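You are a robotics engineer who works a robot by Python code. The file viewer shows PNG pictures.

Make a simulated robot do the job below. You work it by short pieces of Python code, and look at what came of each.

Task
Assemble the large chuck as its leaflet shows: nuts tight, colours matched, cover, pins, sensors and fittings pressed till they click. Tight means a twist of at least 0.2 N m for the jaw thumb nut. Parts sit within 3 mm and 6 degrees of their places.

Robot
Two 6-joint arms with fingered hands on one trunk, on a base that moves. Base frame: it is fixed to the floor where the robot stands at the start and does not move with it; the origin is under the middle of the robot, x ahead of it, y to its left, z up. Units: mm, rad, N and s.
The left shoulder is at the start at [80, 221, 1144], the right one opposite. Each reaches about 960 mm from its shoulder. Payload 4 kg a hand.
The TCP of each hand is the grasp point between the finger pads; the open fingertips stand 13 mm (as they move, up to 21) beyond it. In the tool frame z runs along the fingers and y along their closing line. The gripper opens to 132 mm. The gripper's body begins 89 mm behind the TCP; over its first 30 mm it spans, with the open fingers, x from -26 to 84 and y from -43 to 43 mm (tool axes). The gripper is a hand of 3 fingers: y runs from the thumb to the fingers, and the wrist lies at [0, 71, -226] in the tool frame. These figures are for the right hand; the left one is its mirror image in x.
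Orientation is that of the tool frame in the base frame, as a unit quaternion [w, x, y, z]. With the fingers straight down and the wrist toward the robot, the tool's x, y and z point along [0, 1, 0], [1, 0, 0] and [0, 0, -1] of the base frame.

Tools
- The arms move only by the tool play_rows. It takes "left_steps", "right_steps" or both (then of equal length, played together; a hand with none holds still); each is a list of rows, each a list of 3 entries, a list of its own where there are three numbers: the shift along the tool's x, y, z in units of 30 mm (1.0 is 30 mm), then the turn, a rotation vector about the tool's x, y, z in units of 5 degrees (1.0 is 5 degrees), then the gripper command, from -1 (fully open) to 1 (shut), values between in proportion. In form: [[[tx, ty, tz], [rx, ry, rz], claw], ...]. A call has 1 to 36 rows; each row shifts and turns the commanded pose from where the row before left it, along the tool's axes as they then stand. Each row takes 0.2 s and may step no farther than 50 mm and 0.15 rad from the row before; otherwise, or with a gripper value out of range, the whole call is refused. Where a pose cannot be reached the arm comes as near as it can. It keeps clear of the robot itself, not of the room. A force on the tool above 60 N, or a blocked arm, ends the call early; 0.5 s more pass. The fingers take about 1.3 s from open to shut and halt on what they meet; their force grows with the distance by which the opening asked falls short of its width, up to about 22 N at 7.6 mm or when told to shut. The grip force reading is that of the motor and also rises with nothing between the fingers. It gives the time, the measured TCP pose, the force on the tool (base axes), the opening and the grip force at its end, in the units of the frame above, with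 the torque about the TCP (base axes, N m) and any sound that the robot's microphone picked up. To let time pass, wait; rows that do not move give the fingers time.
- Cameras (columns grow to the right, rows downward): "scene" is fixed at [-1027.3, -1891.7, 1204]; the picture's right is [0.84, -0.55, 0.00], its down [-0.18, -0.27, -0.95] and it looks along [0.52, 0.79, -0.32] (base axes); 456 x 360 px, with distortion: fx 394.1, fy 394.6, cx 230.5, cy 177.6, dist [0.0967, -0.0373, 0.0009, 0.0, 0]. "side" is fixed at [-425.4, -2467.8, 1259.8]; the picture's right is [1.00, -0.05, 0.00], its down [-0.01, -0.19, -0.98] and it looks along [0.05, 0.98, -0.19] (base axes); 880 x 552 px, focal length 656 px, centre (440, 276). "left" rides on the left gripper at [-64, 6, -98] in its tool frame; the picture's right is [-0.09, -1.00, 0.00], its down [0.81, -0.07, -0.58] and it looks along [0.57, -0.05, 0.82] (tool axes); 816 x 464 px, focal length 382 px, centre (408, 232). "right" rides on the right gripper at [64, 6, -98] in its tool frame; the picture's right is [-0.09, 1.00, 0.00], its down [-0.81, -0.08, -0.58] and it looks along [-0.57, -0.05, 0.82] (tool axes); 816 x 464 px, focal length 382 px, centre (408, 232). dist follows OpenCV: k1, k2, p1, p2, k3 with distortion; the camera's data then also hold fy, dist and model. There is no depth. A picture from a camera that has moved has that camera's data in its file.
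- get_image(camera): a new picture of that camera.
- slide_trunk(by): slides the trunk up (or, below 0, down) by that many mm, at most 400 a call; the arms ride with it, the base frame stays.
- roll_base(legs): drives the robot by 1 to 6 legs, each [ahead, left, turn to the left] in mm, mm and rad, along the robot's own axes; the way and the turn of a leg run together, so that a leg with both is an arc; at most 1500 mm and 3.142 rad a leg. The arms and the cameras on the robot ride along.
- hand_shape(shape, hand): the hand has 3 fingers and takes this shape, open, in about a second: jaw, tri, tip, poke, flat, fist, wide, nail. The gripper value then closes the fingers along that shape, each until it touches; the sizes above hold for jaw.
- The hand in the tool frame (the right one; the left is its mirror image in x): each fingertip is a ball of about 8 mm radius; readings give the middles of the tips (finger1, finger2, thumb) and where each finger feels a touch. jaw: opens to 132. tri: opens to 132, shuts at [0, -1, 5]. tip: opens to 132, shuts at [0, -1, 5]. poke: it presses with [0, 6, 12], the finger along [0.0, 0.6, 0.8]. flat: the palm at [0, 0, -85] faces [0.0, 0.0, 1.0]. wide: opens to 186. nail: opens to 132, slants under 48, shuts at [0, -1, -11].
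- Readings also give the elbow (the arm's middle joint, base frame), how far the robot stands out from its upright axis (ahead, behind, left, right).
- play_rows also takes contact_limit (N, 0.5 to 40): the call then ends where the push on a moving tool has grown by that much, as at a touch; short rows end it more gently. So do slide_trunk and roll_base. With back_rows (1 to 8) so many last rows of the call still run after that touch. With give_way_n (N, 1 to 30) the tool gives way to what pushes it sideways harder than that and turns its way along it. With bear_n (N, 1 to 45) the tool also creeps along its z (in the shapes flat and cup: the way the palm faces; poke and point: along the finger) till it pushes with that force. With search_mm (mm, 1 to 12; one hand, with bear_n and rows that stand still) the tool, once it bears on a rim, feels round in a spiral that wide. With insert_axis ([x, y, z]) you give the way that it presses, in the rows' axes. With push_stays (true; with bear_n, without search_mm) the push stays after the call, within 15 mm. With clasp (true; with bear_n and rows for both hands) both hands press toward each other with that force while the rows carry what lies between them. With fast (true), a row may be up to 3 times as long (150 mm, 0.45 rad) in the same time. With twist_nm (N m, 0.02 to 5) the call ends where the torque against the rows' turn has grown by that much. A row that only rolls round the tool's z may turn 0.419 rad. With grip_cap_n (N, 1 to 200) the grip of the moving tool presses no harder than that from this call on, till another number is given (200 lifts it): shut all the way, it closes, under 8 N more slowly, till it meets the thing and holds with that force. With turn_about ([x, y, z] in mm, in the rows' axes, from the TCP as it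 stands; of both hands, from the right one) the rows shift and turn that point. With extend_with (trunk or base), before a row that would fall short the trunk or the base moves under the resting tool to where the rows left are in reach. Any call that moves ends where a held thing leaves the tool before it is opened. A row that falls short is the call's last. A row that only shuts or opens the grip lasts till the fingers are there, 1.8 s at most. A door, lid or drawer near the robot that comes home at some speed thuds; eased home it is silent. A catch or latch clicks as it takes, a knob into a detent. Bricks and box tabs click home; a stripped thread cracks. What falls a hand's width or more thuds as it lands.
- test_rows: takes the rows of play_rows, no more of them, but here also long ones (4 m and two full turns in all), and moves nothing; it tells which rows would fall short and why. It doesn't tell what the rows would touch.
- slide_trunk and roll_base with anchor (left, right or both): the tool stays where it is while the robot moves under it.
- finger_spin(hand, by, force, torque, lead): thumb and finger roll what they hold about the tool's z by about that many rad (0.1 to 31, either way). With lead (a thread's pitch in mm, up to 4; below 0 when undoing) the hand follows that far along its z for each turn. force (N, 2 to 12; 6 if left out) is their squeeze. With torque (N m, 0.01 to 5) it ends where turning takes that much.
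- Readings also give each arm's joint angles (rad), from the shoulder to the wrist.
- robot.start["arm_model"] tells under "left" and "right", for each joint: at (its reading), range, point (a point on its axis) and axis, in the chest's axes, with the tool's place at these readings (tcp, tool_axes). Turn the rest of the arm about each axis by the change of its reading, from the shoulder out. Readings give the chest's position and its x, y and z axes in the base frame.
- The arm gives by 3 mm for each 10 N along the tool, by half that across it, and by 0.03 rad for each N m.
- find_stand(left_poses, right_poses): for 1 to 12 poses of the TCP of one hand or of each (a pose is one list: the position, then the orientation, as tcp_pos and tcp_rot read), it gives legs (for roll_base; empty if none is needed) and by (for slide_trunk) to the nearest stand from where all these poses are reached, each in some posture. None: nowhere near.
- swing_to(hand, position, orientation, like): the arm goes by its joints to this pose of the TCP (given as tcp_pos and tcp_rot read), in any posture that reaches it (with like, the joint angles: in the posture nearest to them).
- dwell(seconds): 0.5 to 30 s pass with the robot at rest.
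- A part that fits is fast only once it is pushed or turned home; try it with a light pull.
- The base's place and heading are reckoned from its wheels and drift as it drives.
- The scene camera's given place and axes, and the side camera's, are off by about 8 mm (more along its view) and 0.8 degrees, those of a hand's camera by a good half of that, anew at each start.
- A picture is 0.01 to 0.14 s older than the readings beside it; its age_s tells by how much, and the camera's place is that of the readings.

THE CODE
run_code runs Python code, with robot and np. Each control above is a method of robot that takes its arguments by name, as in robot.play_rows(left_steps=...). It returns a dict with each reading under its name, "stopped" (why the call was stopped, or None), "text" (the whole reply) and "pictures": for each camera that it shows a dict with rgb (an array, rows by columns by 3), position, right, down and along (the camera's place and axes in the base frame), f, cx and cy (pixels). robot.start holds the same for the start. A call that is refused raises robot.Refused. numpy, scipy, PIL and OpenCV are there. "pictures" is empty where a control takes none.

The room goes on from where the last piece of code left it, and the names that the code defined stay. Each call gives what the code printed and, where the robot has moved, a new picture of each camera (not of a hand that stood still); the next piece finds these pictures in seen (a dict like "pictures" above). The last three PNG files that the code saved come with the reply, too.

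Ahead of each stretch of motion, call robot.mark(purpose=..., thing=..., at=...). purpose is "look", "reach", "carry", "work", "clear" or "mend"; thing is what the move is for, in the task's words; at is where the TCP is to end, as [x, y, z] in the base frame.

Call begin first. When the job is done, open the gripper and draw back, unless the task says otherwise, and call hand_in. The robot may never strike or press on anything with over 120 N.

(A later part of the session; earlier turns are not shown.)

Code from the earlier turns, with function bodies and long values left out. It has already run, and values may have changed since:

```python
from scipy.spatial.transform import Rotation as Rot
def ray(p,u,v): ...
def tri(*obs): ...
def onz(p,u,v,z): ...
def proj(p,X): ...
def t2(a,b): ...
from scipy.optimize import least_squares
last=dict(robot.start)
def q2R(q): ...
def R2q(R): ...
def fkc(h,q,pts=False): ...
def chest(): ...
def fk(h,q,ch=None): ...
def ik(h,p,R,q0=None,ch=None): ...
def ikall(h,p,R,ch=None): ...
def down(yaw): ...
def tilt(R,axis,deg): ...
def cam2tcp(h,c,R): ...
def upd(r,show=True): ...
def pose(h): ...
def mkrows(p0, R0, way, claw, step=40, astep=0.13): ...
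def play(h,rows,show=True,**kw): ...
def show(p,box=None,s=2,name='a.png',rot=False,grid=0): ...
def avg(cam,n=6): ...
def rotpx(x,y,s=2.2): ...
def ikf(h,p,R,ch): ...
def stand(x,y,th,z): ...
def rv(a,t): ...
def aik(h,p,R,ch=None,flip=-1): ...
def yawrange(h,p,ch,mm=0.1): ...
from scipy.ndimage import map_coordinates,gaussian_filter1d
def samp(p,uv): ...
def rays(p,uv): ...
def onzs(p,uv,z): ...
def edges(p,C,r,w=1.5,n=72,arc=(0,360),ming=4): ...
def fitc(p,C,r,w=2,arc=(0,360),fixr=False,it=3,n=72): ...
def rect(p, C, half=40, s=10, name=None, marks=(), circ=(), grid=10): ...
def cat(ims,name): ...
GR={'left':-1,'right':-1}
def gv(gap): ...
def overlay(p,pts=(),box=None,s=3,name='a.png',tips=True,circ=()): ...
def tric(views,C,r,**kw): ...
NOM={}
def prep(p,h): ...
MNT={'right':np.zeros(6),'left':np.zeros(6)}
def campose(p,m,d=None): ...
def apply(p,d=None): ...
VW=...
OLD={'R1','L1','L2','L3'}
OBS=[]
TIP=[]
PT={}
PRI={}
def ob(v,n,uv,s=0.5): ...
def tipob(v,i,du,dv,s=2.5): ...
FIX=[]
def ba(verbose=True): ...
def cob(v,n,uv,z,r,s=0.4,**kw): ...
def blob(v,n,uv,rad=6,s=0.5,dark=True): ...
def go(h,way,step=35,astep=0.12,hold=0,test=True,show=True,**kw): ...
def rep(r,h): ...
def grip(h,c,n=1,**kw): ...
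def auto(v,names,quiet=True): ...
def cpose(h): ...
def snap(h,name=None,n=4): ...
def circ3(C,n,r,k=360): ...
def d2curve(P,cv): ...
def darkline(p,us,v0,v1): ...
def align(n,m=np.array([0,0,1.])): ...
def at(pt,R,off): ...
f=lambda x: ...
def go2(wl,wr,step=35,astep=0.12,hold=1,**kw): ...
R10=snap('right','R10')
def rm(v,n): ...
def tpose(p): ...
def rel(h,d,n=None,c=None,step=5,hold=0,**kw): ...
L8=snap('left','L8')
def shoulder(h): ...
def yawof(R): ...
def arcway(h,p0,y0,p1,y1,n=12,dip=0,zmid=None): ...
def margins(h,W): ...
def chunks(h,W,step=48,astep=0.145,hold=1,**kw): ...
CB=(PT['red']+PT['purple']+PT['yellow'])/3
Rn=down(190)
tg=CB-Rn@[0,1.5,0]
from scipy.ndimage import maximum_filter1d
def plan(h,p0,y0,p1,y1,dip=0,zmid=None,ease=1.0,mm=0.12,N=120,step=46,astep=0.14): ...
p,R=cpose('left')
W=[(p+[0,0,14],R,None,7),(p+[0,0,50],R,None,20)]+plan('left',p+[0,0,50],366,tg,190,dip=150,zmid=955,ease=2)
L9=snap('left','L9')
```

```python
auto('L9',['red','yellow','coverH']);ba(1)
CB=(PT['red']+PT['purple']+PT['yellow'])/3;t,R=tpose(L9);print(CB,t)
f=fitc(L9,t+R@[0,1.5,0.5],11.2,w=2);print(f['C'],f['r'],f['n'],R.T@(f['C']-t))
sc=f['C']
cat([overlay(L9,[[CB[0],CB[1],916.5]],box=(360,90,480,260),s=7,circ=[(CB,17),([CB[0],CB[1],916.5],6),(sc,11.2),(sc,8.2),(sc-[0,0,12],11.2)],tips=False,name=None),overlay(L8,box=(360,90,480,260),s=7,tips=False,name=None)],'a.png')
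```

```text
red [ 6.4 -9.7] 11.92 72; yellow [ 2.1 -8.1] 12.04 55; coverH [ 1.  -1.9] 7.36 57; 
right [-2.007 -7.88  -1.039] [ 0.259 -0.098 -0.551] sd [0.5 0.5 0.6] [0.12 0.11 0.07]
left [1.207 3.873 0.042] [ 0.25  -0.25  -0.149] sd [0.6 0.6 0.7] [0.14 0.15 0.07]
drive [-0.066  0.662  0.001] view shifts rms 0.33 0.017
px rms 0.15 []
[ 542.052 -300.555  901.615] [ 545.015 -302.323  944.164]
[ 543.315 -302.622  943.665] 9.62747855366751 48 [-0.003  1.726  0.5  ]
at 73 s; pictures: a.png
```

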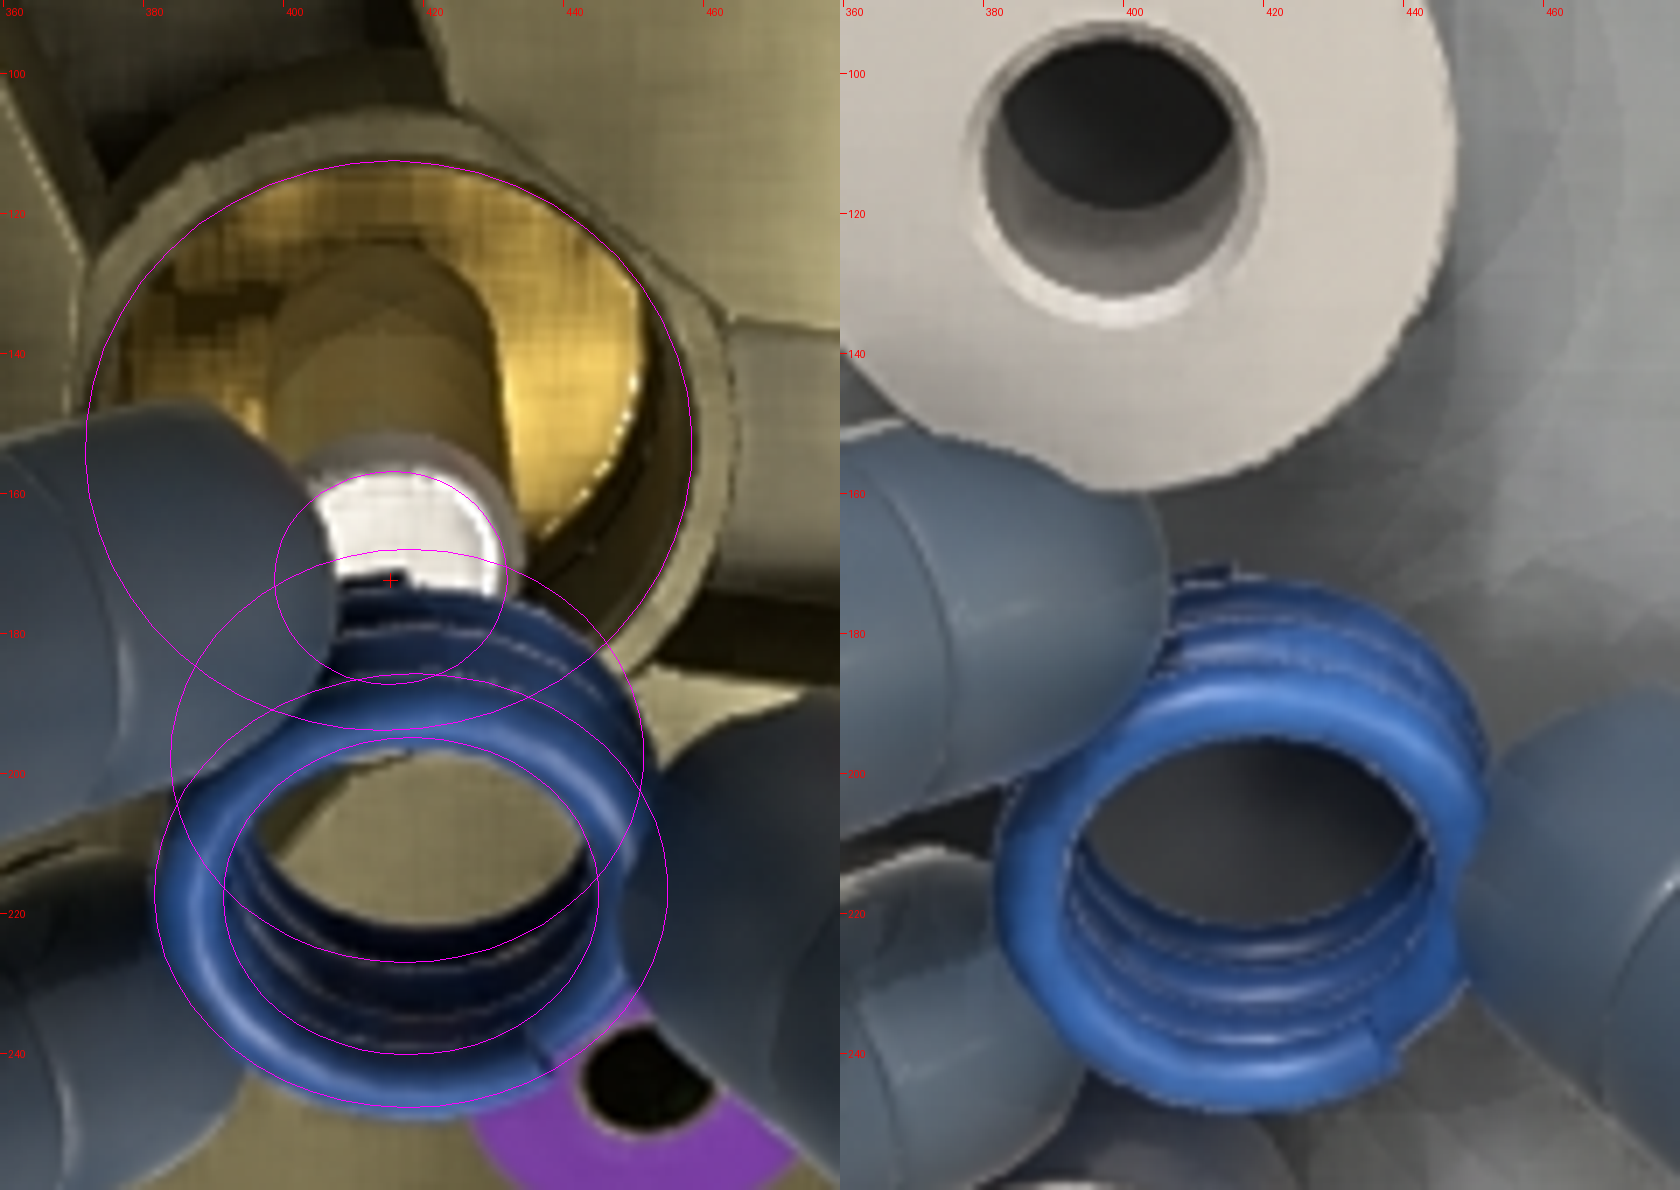

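```python
def mv(h,ds,c=None,hold=0,**kw):
    # ds: list of (world shift, step) one after the other
    R=cpose(h)[1];c=GR[h] if c is None else c;rows=[]
    for d,st in ds:
        d=np.array(d,float);n=max(1,int(np.ceil(np.linalg.norm(d)/st)));rows+=[[(R.T@d/n/30).tolist(),[0,0,0],c]]*n
    r=play(h,rows+[[[0,0,0],[0,0,0],c]]*hold,**kw);GR[h]=c;return r
r=mv('left',[([-1.7,2.2,-10],5),([0,0,-16.5],4)],contact_limit=3)
L10=snap('left','L10');show(L10,(330,100,520,280),5,'a.png')
```

```text
t=75.2 left [ 543.7 -299.   916.7] yaw 190.3 z [0.    0.005] F [0.1, -0.2, 0.4] T [0.03, 0.01, 0.02] gap 13.1 gf 4.5 stopped: None
   | left_touch: [[-6.7, 7.5, 4.7], [6.3, 10.9, 6.5], [1.6, -10.5, 2.7]]
at 75 s; pictures: scene, left, side, a.png
```

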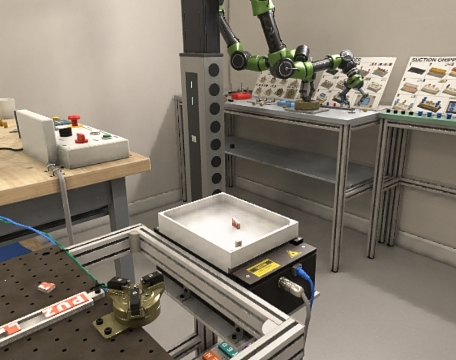

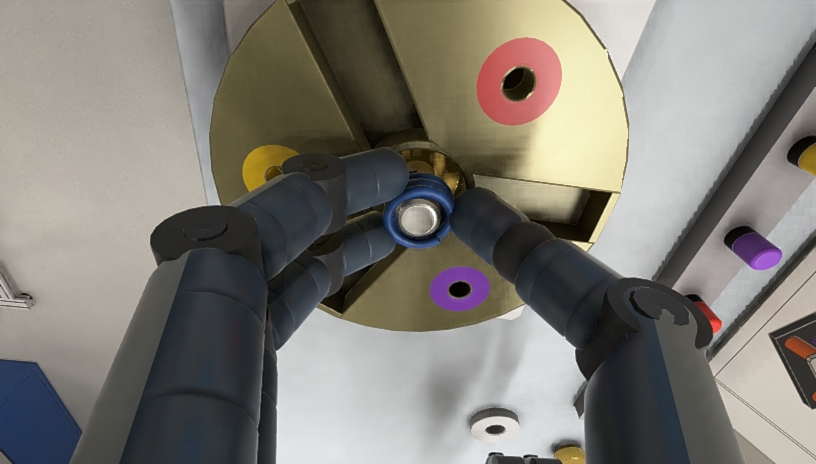

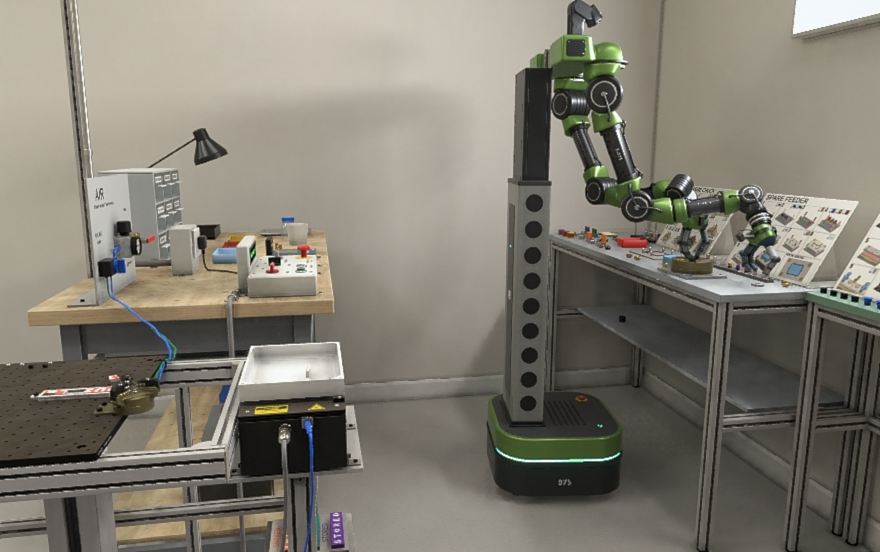

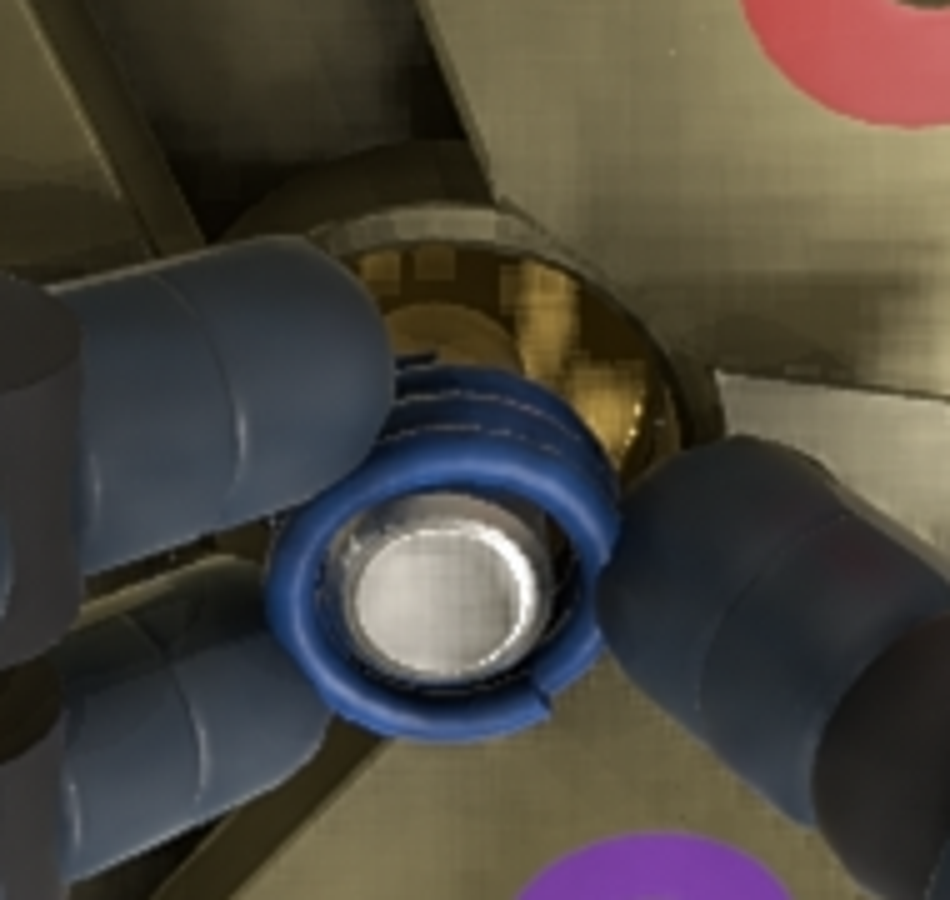

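```python
auto('L10',['red','purple','coverH'])
robot.mark(purpose='clear',thing='spring',at=[544,-299,950])
g=gv(34)
r=play('left',[[[0,0,0],[0,0,0],g]]*2+[[[0,0,-0.2],[0,0,0],g],[[0,0,-0.4],[0,0,0],g],[[0,0,-0.5],[0,0,0],g]]);GR['left']=g
L11=snap('left','L11');auto('L11',['red','purple','yellow','coverH']);show(L11,(300,60,540,260),5,'a.png')
```

```text
red [ 0.7 -2.7] 11.93 72; purple [ 0.9 -2.1] 12.09 72; coverH [ 1.  -0.5] 7.14 50; 
t=77.7 left [ 543.2 -298.6  949.1] yaw 190.2 z [-0.     0.005] F [-0.6, 0.1, 0.6] T [-0.02, 0.02, -0.02] gap 34.1 gf 0.0 stopped: None
red [ 1.9 -4.7] 11.93 72; purple [ 1.5 -3.2] 12.07 69; yellow [ 1.2 -4.3] 11.96 45; coverH [ 1.1 -1.4] 7.34 61;
at 78 s; pictures: scene, left, side, a.png
```

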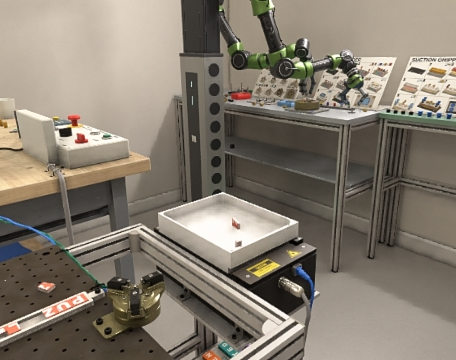

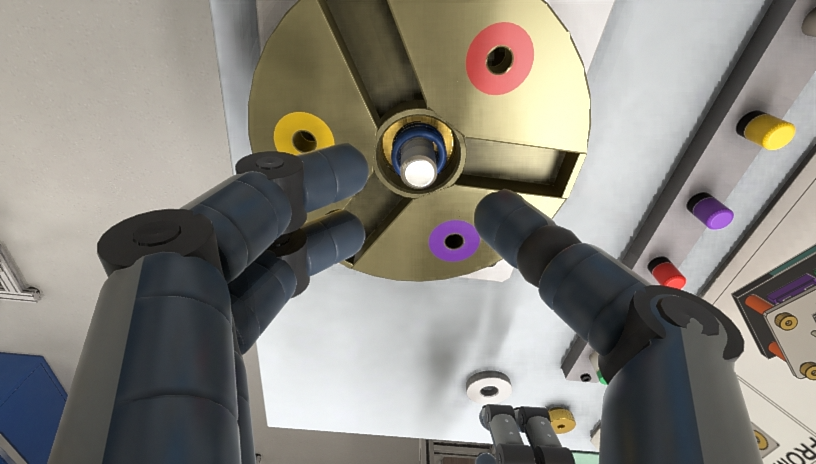

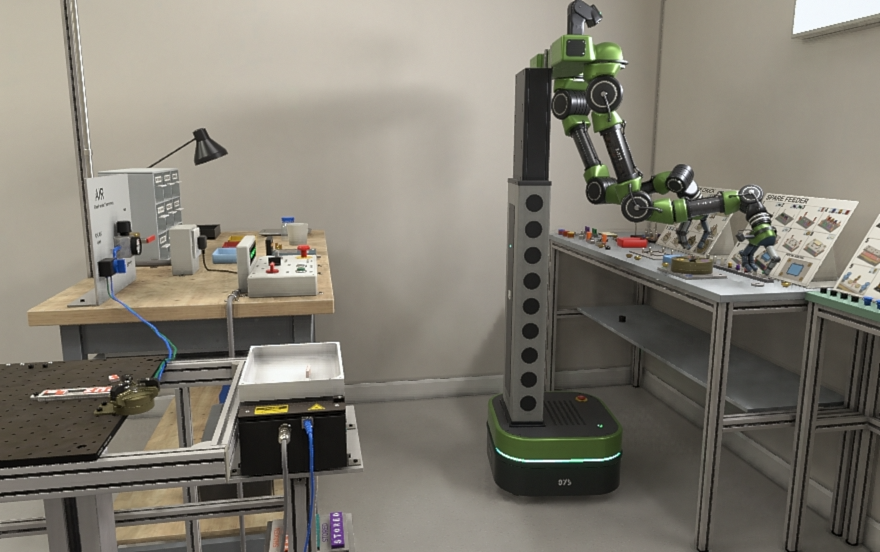

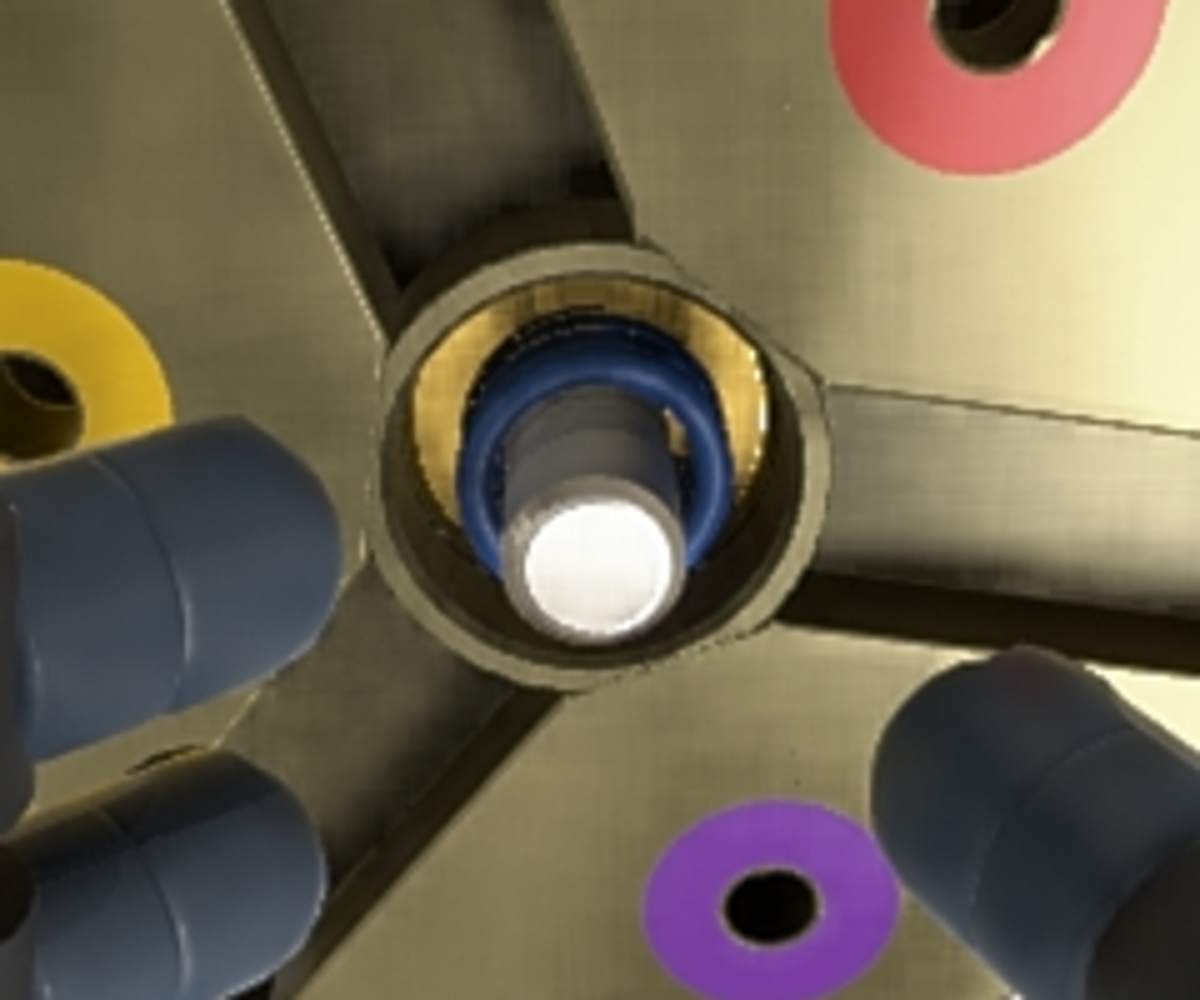

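```python
LO=np.zeros(3);DV={}
from scipy.sparse import lil_matrix
def ba(verbose=True):
    global LO
    names=sorted({o[1] for o in OBS if sum(1 for q in OBS if q[1]==o[1])>1});obs=[o for o in OBS if o[1] in names]
    vs=sorted({o[0] for o in obs})
    for n in names:
        if n not in PT: PT[n]=tri(*[(VW[o[0]],*o[2]) for o in obs if o[1]==n])[0]
    x0=np.r_[MNT['right'],MNT['left'],np.zeros(3),LO,np.concatenate([DV.get(v,np.zeros(6)) for v in vs]),np.concatenate([PT[n] for n in names])]
    ov=np.array([vs.index(o[0]) for o in obs]);on=np.array([names.index(o[1]) for o in obs]);ouv=np.array([o[2] for o in obs]);osg=np.array([o[3] for o in obs])
    pt=np.array([VW[v]['pt'] for v in vs]);Rt=np.array([VW[v]['Rt'] for v in vs]);isl=np.array([VW[v]['h']=='left' for v in vs]);old=np.array([v in OLD for v in vs])
    def un(x):
        m={'right':x[:6],'left':x[6:12]};b=x[12:15];lo=x[15:18];D=x[18:18+6*len(vs)].reshape(-1,6);X=x[18+6*len(vs):].reshape(-1,3)
        DD=D.copy();DD[old,:3]+=np.array([b[0],b[1],0])+np.cross([0,0,b[2]],pt[old]);DD[old,5]+=b[2];DD[isl,:3]+=lo
        return m,b,lo,D,DD,X
    def f(x):
        m,b,lo,D,DD,X=un(x);Rv=Rot.from_rotvec(DD[:,3:]).as_matrix()@Rt
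        mt={h:NOM[h][0]+m[h][:3] for h in m};mR={h:NOM[h][1]@Rot.from_rotvec(m[h][3:]).as_matrix() for h in m}
        c=pt+DD[:,:3]+np.einsum('nij,nj->ni',Rv,np.where(isl[:,None],mt['left'],mt['right']));Rc=Rv@np.where(isl[:,None,None],mR['left'],mR['right'])
        d=np.einsum('nji,nj->ni',Rc[ov],X[on]-c[ov]);e=(np.array([408,232])+381.7*d[:,:2]/d[:,2:]-ouv)/osg[:,None]
        r=[e.ravel()]
        for h,Xt,uv,s in TIP+FIX:
            d=mR[h].T@(Xt-mt[h]);r.append((np.array([408,232])+381.7*d[:2]/d[2]-uv)/s)
        for h in m: r.append(m[h]/[5,5,5,.008,.008,.008])
        r.append(b/[3,3,.005]);r.append(lo/1.5);r.append((D/[.5,.5,.5,.0012,.0012,.0012]).ravel())
        for n,(val,sg) in PRI.items():
            if n in names: r.append((X[names.index(n)]-val)/sg)
        return np.concatenate(r)
    s=least_squares(f,x0,loss='soft_l1',x_scale='jac',max_nfev=25);m,b,lo,D,DD,X=un(s.x);LO=lo.copy()
    for h in m: MNT[h]=m[h].copy()
    for i,n in enumerate(names): PT[n]=X[i].copy()
    for i,v in enumerate(vs): DV[v]=D[i].copy()
    for v in VW: apply(VW[v],DD[vs.index(v)] if v in vs else np.r_[LO*(VW[v]['h']=='left'),0,0,0])
    if verbose:
        cov=np.linalg.inv(s.jac.T@s.jac);sd_=np.sqrt(np.diag(cov))
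        for k,h in enumerate(('right','left')): print(h,m[h][:3],np.degrees(m[h][3:]),'sd',sd_[6*k:6*k+3].round(1),np.degrees(sd_[6*k+3:6*k+6]).round(2))
        print('left offset',lo,'view shifts rms',D[:,:3].std().round(2),np.degrees(D[:,3:].std()).round(3))
        e=s.fun[:2*len(obs)].reshape(-1,2)*osg[:,None];print('px rms',e.std().round(2),[(o[0],o[1],ee.round(1)) for o,ee in zip(obs,e) if np.abs(ee).max()>2.5*o[3]])
        if verbose>1:
            for n in names: print(' ',n,PT[n].round(1))
def snap(h,name=None,n=4):
    p=avg(h,n);prep(p,h);p['pt']=(p['pt']+np.array(last[h+'_tcp_pos']))/2;apply(p,np.r_[LO*(h=='left'),0,0,0]);p['tcp'],p['R']=tpose(p);p['tips']=np.array(last[h+'_fingertips']);p['q']=last[h+'_joint angles']
    if name: VW[name]=p;DV.pop(name,None)
    return p
PRI['yellow']=(np.array([496,-307.7,902.3]),np.array([50,50,0.4]))
ba(1);CB=(PT['red']+PT['purple']+PT['yellow'])/3;print(CB,PT['red'],PT['purple'],PT['yellow'],PT['coverH'])
R12=snap('right','R12');auto('R12',['coverH','nutAH','rscrew','gfit']);ba(0);t,R=tpose(R12);print(R.T@(PT['coverH']-t),t)
```

```text
right [-1.781 -8.273 -1.359] [ 0.266 -0.106 -0.534] sd [0.5 0.5 0.5] [0.14 0.12 0.08]
left [ 0.682  3.531 -0.202] [ 0.266 -0.319 -0.145] sd [0.6 0.7 0.7] [0.13 0.15 0.08]
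left offset [-0.208 -2.604  0.279] view shifts rms 0.26 0.019
px rms 0.14 []
[ 541.926 -301.174  902.09 ] [ 559.379 -258.568  901.748] [ 570.105 -337.557  902.19 ] [ 496.294 -307.396  902.334] [ 665.659 -507.231  857.185]
coverH [-0.8  0.8] 7.63 62; R12 nutAH 367.1 318.5
   d [-0.2  0.4]
R12 rscrew 518.5 303.8
   d [-0.9  0.2]
R12 gfit 589.7 335.2
   d [-1.2  0.1]

[-0.044  1.433 32.372] [ 665.928 -508.644  889.474]
at 78 s; pictures: none, as the robot has not moved
```

```python
p,R=cpose('left');tgl=np.array([405,622,925.])
W=plan('left',p,190,tgl,328,dip=130,zmid=955,ease=1.0)
pr,Rr=cpose('right')
robot.mark(purpose='reach',thing='base jaw (left hand) and cover (right hand)',at=[405,622,868])
r=go2(W,[(pr+[0,0,-34.5],Rr,gv(47),8)],step=49.5,astep=0.149)
L12=snap('left','L12');R13=snap('right','R13');print(last['right_fingertips'])
```

```text
tilt max 0.0 min margin 0.19 n 24
t=84.0 left [405.7 621.5 922.6] yaw 327.7 z [ 0.001 -0.004] F [0.7, 0.6, 0.5] T [0.03, -0.03, 0.02] gap 34.1 gf 0.0 stopped: None
t=84.0 right [ 666.5 -507.3  856.2] yaw 100.0 z [ 0.002 -0.003] F [0.7, -1.1, -0.1] T [0.0, 0.04, 0.05] gap 46.7 gf 0.0 stopped: None
[[11.9, 31.5, -9.6], [-12.0, 30.0, -11.1], [0.2, -32.2, -12.0]]
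at 84 s; pictures: scene, right, left, side
```

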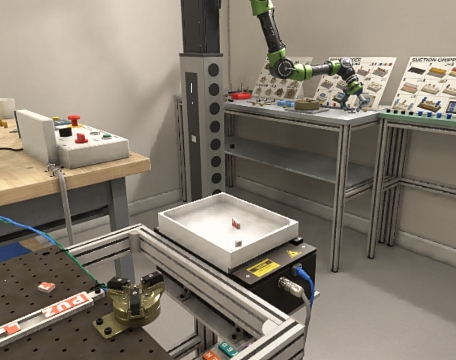

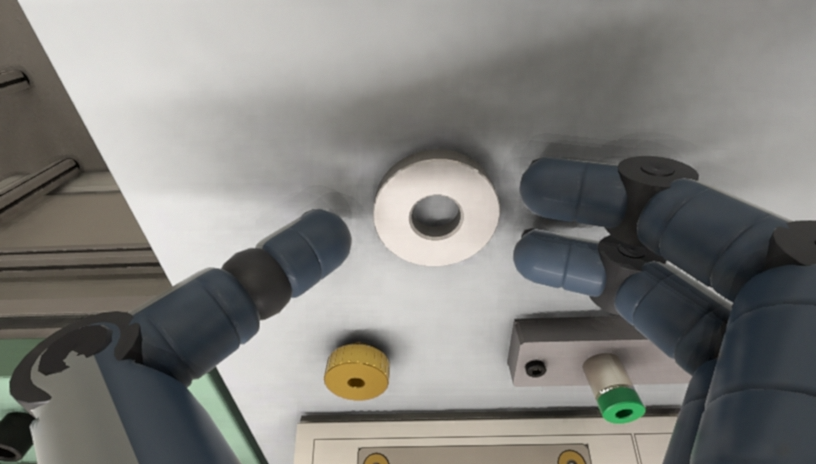

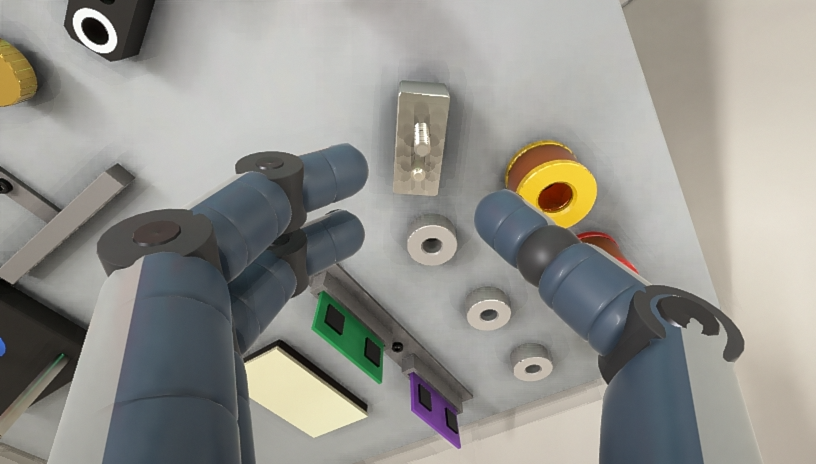

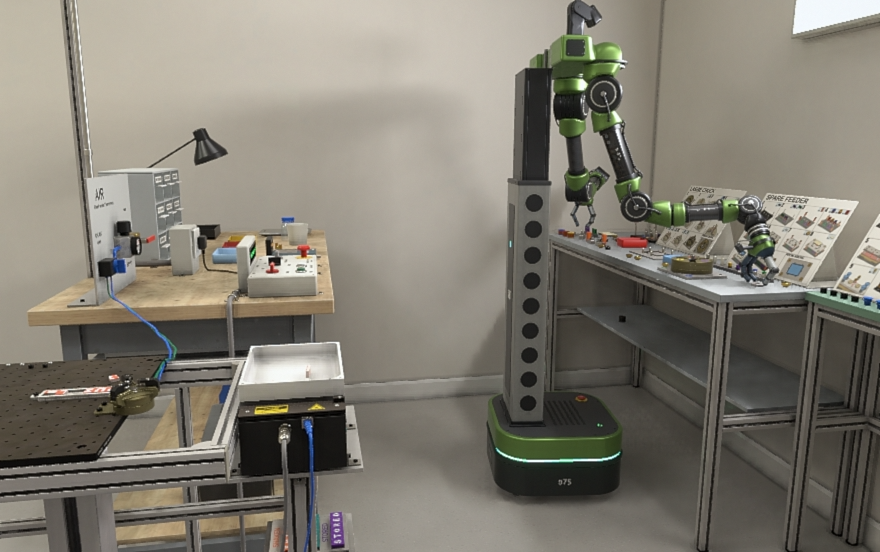

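```python
Z=[[0,0,0],[0,0,0]]
auto('R13',['coverH','nutAH','rscrew','gfit'])
robot.mark(purpose='reach',thing='cover',at=[666,-507.5,849])
r=play('right',[Z+[GR['right']]]*5,bear_n=3);print(last['right_fingertips'])
```

```text
coverH [0.1 2.7] 7.63 62; R13 nutAH 355.7 382.3
   d [-0.   1.7]
R13 rscrew 535.3 367.4
   d [-0.1  2.2]
R13 gfit 623.3 413.2
   d [-0.6  2.4]

t=85.3 right [ 665.7 -506.7  850. ] yaw 100.1 z [ 0.002 -0.004] F [-0.6, 0.0, -0.5] T [-0.01, -0.01, 0.01] gap 46.7 gf 0.0 stopped: None
[[11.9, 31.5, -9.6], [-12.0, 30.0, -11.1], [0.2, -32.2, -12.0]]
at 85 s; pictures: scene, right, side
```

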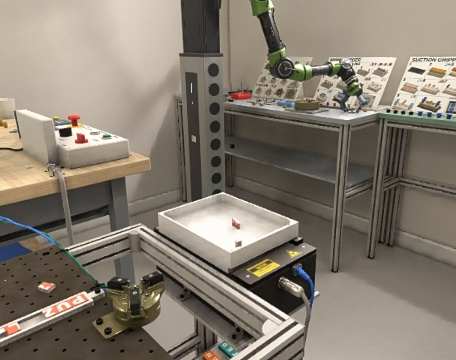

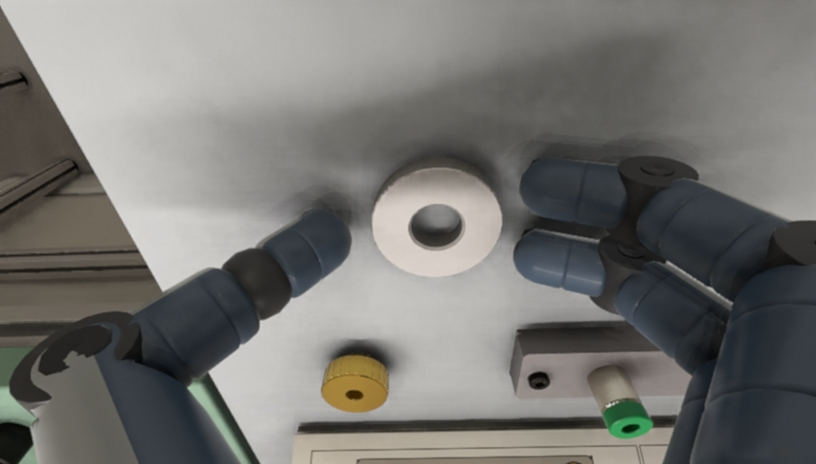

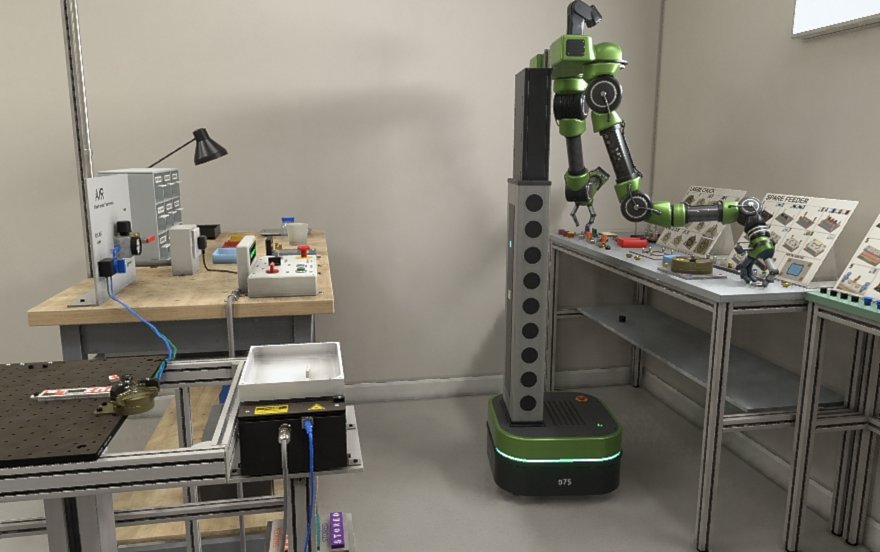

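```python
r=play('right',[Z+[GR['right']]]*5+[Z+[1]]*2,bear_n=3,grip_cap_n=5);GR['right']=1;print(last['right_fingertips'])
R14=snap('right','R14');show(R14,(270,110,620,330),4,'a.png')
```

```text
t=87.3 right [ 665.9 -506.6  849.2] yaw 100.1 z [ 0.004 -0.005] F [1.3, -0.7, 2.1] T [-0.06, -0.01, 0.01] gap 30.6 gf 5.1 stopped: None
   | right_touch: [[7.7, 17.5, -8.2], [-8.1, 16.6, -7.5], [-0.2, -20.4, -6.3]]
[[12.1, 21.8, -11.0], [-11.7, 23.1, -10.7], [-0.1, -25.1, -11.6]]
at 87 s; pictures: scene, right, side, a.png
```

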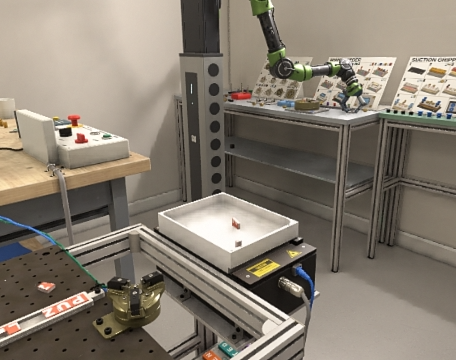

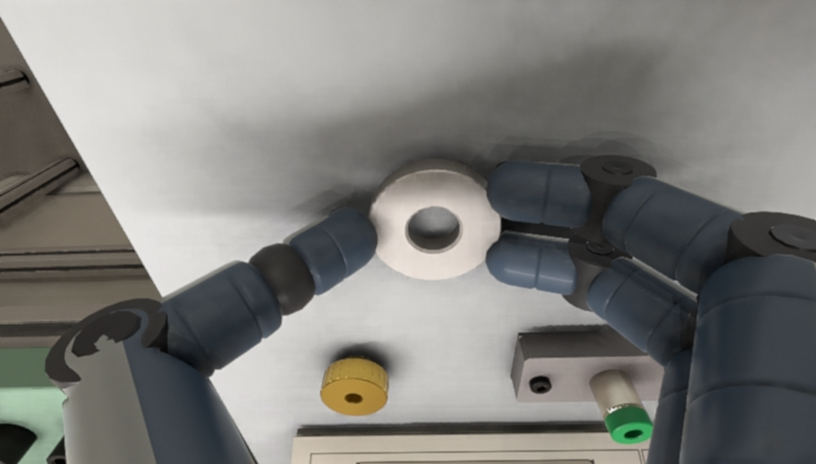

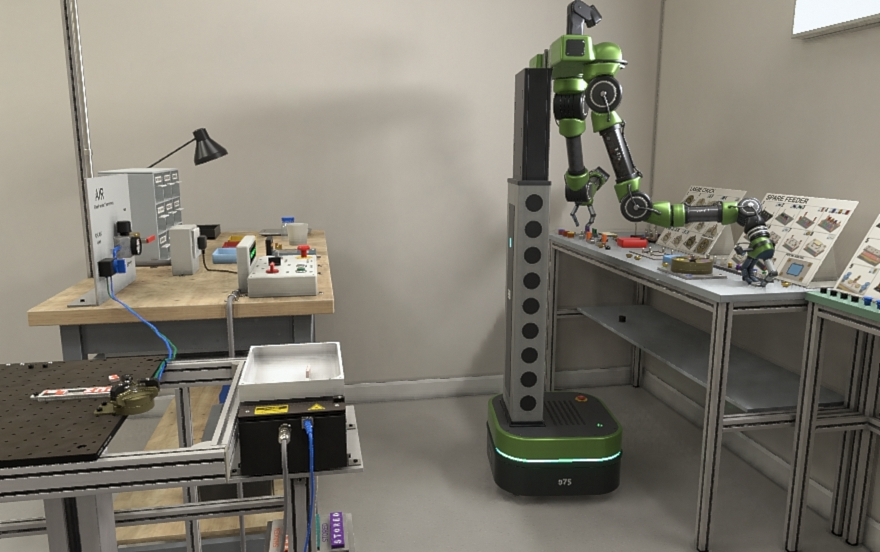

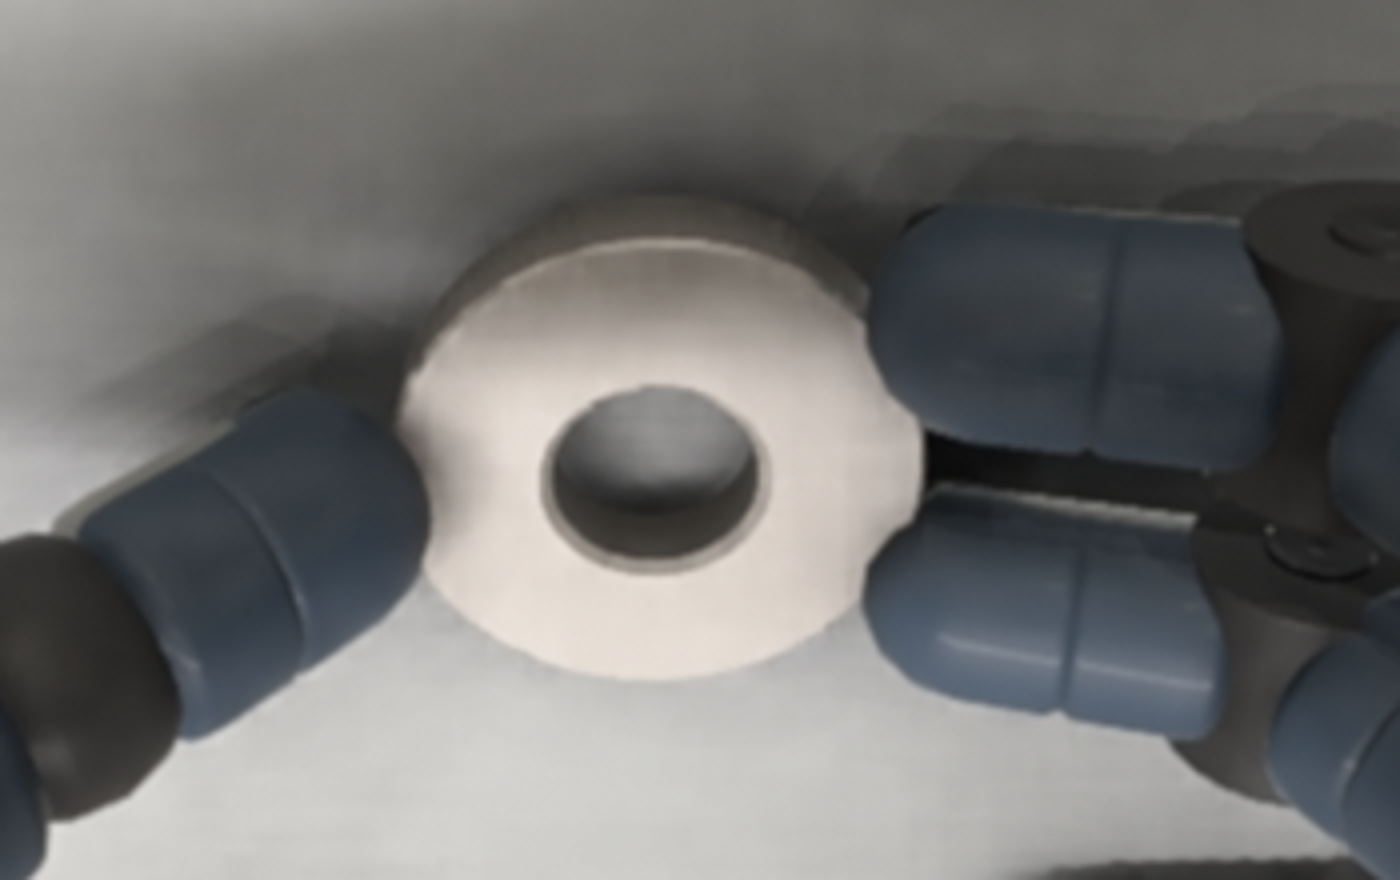

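```python
robot.mark(purpose='carry',thing='cover',at=[542,-301,902])
r=rel('right',[0,0,-24],n=3,hold=1);print(last['right_fingertips'])
R15=snap('right','R15');show(R15,(270,110,620,330),4,'a.png')
```

```text
t=88.5 right [ 666.4 -507.3  860.4] yaw 100.1 z [ 0.002 -0.002] F [-0.6, -0.3, 0.8] T [-0.01, -0.02, -0.01] gap 15.6 gf 0.1 stopped: stopped in row 4 (right hand): the held thing left the tool; the commanded pose is now the measured one
[[11.8, 14.9, -11.2], [-11.8, 15.0, -10.4], [-0.4, -16.8, -12.0]]
at 89 s; pictures: scene, right, side, a.png
```

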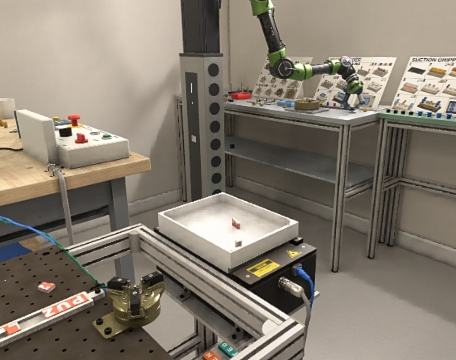

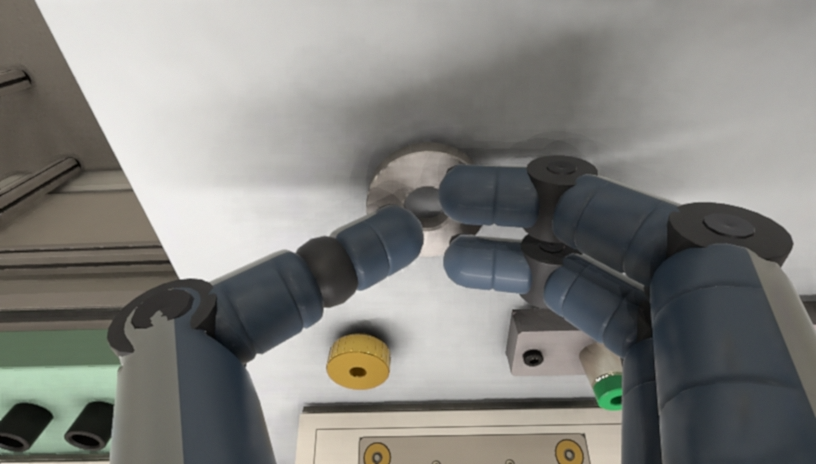

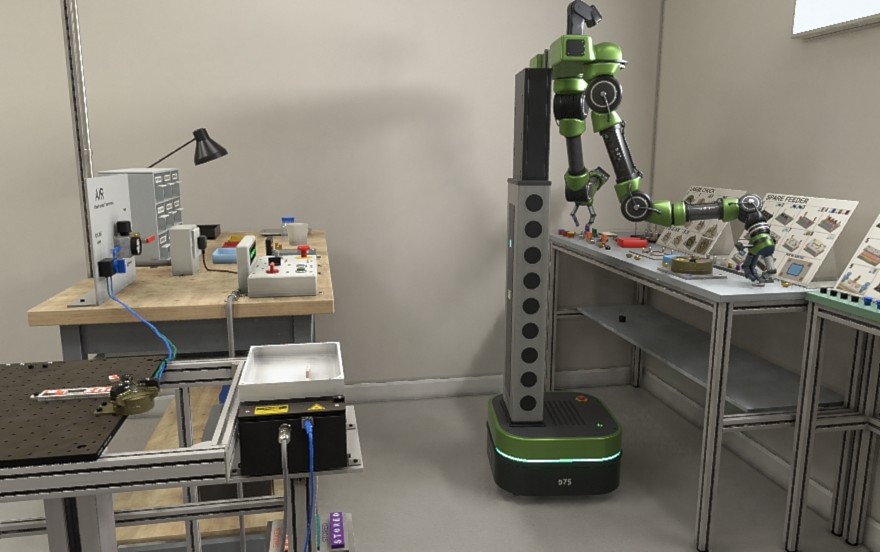

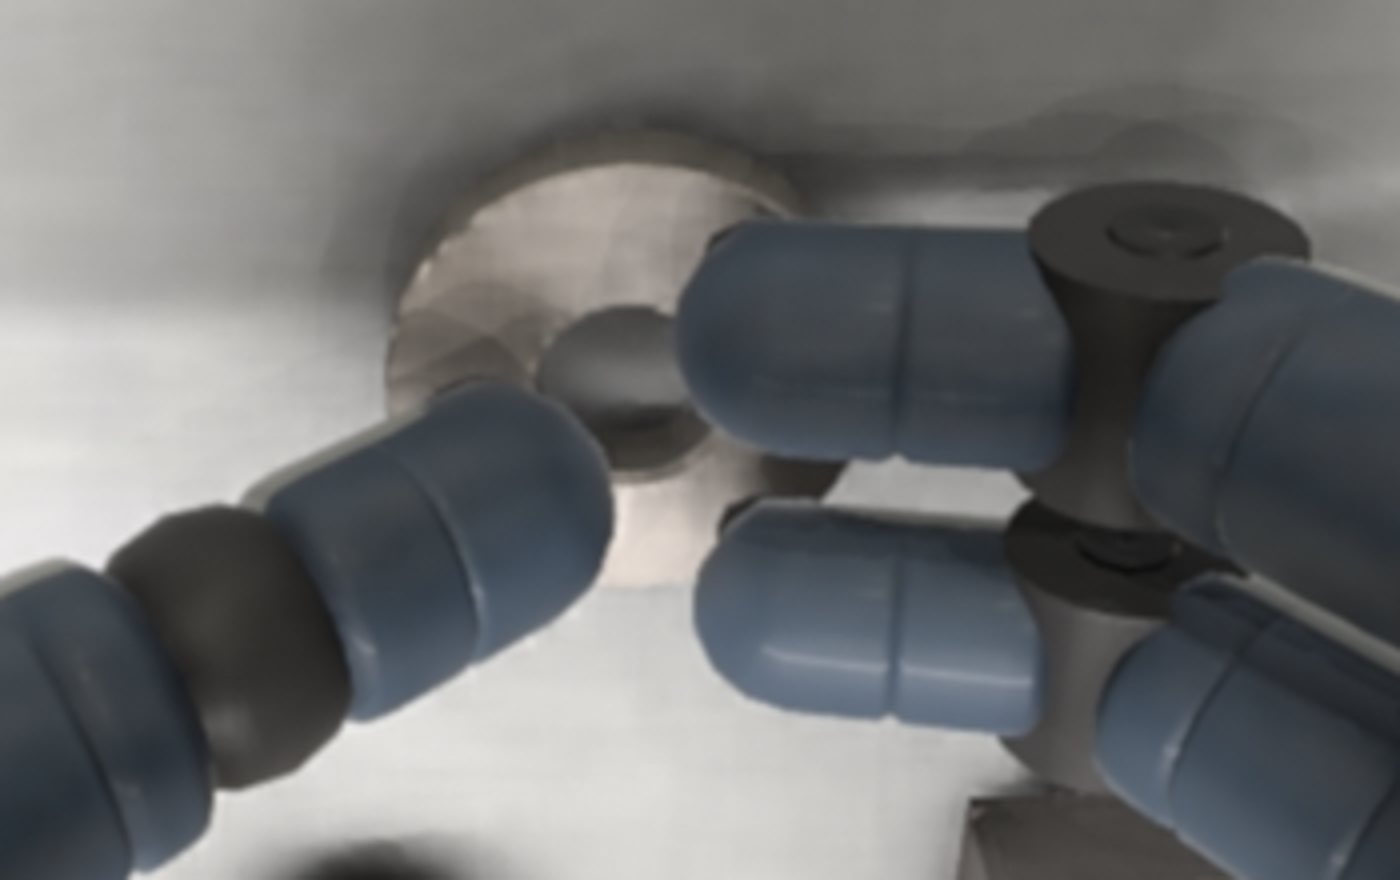

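```python
robot.mark(purpose='mend',thing='cover',at=[666,-507.5,848])
g=gv(47);r=play('right',[Z+[g]]*2,False,grip_cap_n=12);GR['right']=g
R16=snap('right','R16');auto('R16',['nutAH','rscrew','gfit']);ba(0);t,R=tpose(R16)
f=fitc(R16,PT['coverH'],7.6,w=3);cv=f['C'];print(cv,f['n'],R.T@(cv-t),last['right_fingertips'])
Rn=down(100)@rv([1,0,0],np.radians(-1.2))
print('thumb z',(Rn@[0,-25,-11])[2],'finger z',(Rn@[0,23,-11])[2])
p,_=cpose('right');tg=cv-Rn@[0,0.8,-7];tg[2]=851.5
r=go('right',[(tg+(p-t),Rn,None,5)],hold=0)
r=play('right',[Z+[g]]*7,bear_n=8);print(last['right_fingertips'])
```

```text
R16 nutAH 357.3 371.7
   d [0.8 0.4]
R16 rscrew 532.6 356.9
   d [0.5 0.8]
R16 gfit 618.2 400.1
   d [0.5 0.7]

[ 666.327 -509.875  857.181] 59 [ 0.454 -2.353  3.274] [[12.3, 31.0, -10.5], [-11.7, 31.2, -10.0], [0.1, -31.2, -12.8]]
thumb z 10.474027021139376 finger z 11.47926317554051
t=91.0 right [ 666.  -508.4  851.5] yaw 100.0 z [-0.007  0.017] F [-0.1, -0.8, 0.1] T [-0.02, 0.0, 0.0] gap 46.1 gf 0.0 stopped: None
t=92.5 right [ 666.4 -511.   849. ] yaw 100.1 z [0.    0.007] F [-1.9, -0.4, 8.3] T [-0.29, -0.03, -0.01] gap 47.0 gf 0.0 stopped: None
   | right_touch: [-, -, [-0.2, -32.0, -2.1]]
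[[12.3, 31.0, -10.5], [-11.7, 31.2, -10.0], [-0.6, -31.1, -12.5]]
at 93 s; pictures: scene, right, side
```

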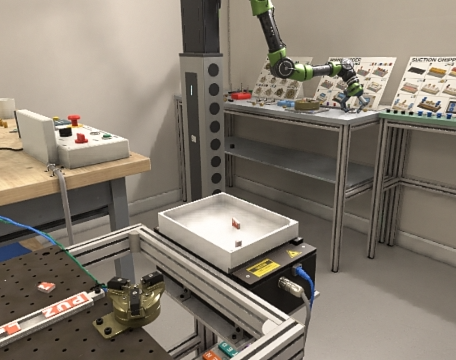

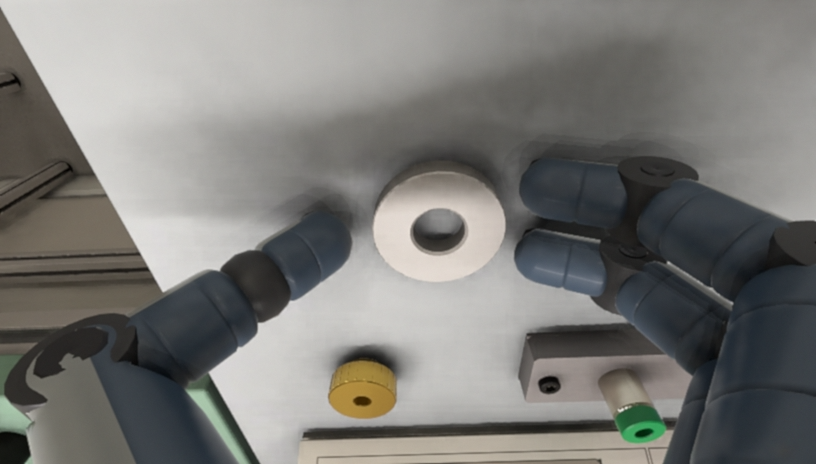

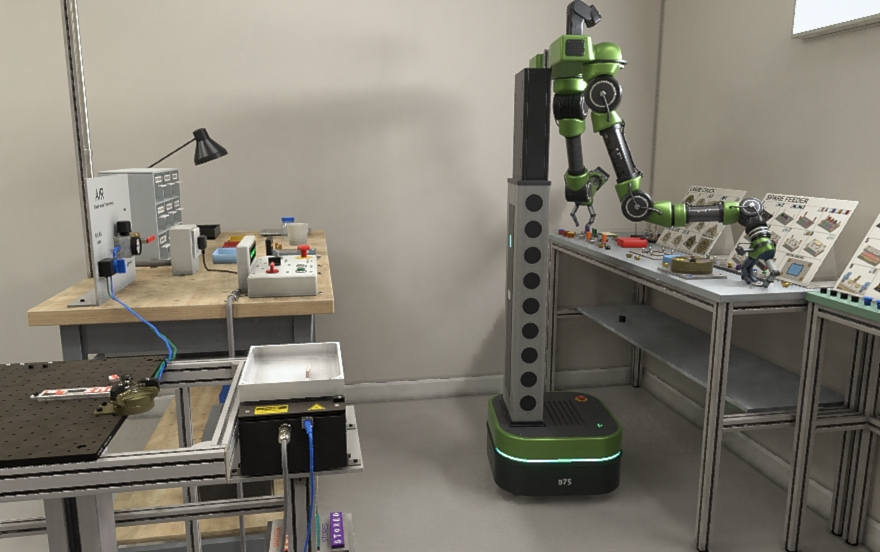

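```python
def edgeline(p,pts,z,w=5):
    out=[]
    for u,v in pts:
        us=np.arange(u-w,u+w,0.1);g=samp(p,np.c_[us,0*us+v]).sum(-1);k=np.abs(gaussian_filter1d(g,6,order=1,mode='nearest')).argmax();out.append(onz(p,us[k],v,z))
    return np.array(out)
E=edgeline(R10,[(172+88*v/262,v) for v in range(10,170,30)],851);print(E)
E2=edgeline(R16,[(35+ (145-35)*v/235,v) for v in range(10,230,40)],851,8);print(E2)
k=np.polyfit(E[:,0],E[:,1],1);print(np.degrees(np.arctan(k[0])),np.polyval(k,675))
```

```text
[[ 616.984 -612.839  851.   ]
 [ 627.812 -611.325  851.   ]
 [ 639.543 -609.684  851.   ]
 [ 652.302 -607.946  851.   ]
 [ 666.222 -606.049  851.   ]
 [ 681.475 -604.021  851.   ]]
[[ 622.56  -611.494  851.   ]
 [ 631.554 -610.197  851.   ]
 [ 641.606 -608.889  851.   ]
 [ 652.89  -607.33   851.   ]
 [ 665.677 -605.755  851.   ]
 [ 680.319 -604.529  851.   ]]
7.789653745381663 -604.8669968338454
at 93 s; pictures: none, as the robot has not moved
```

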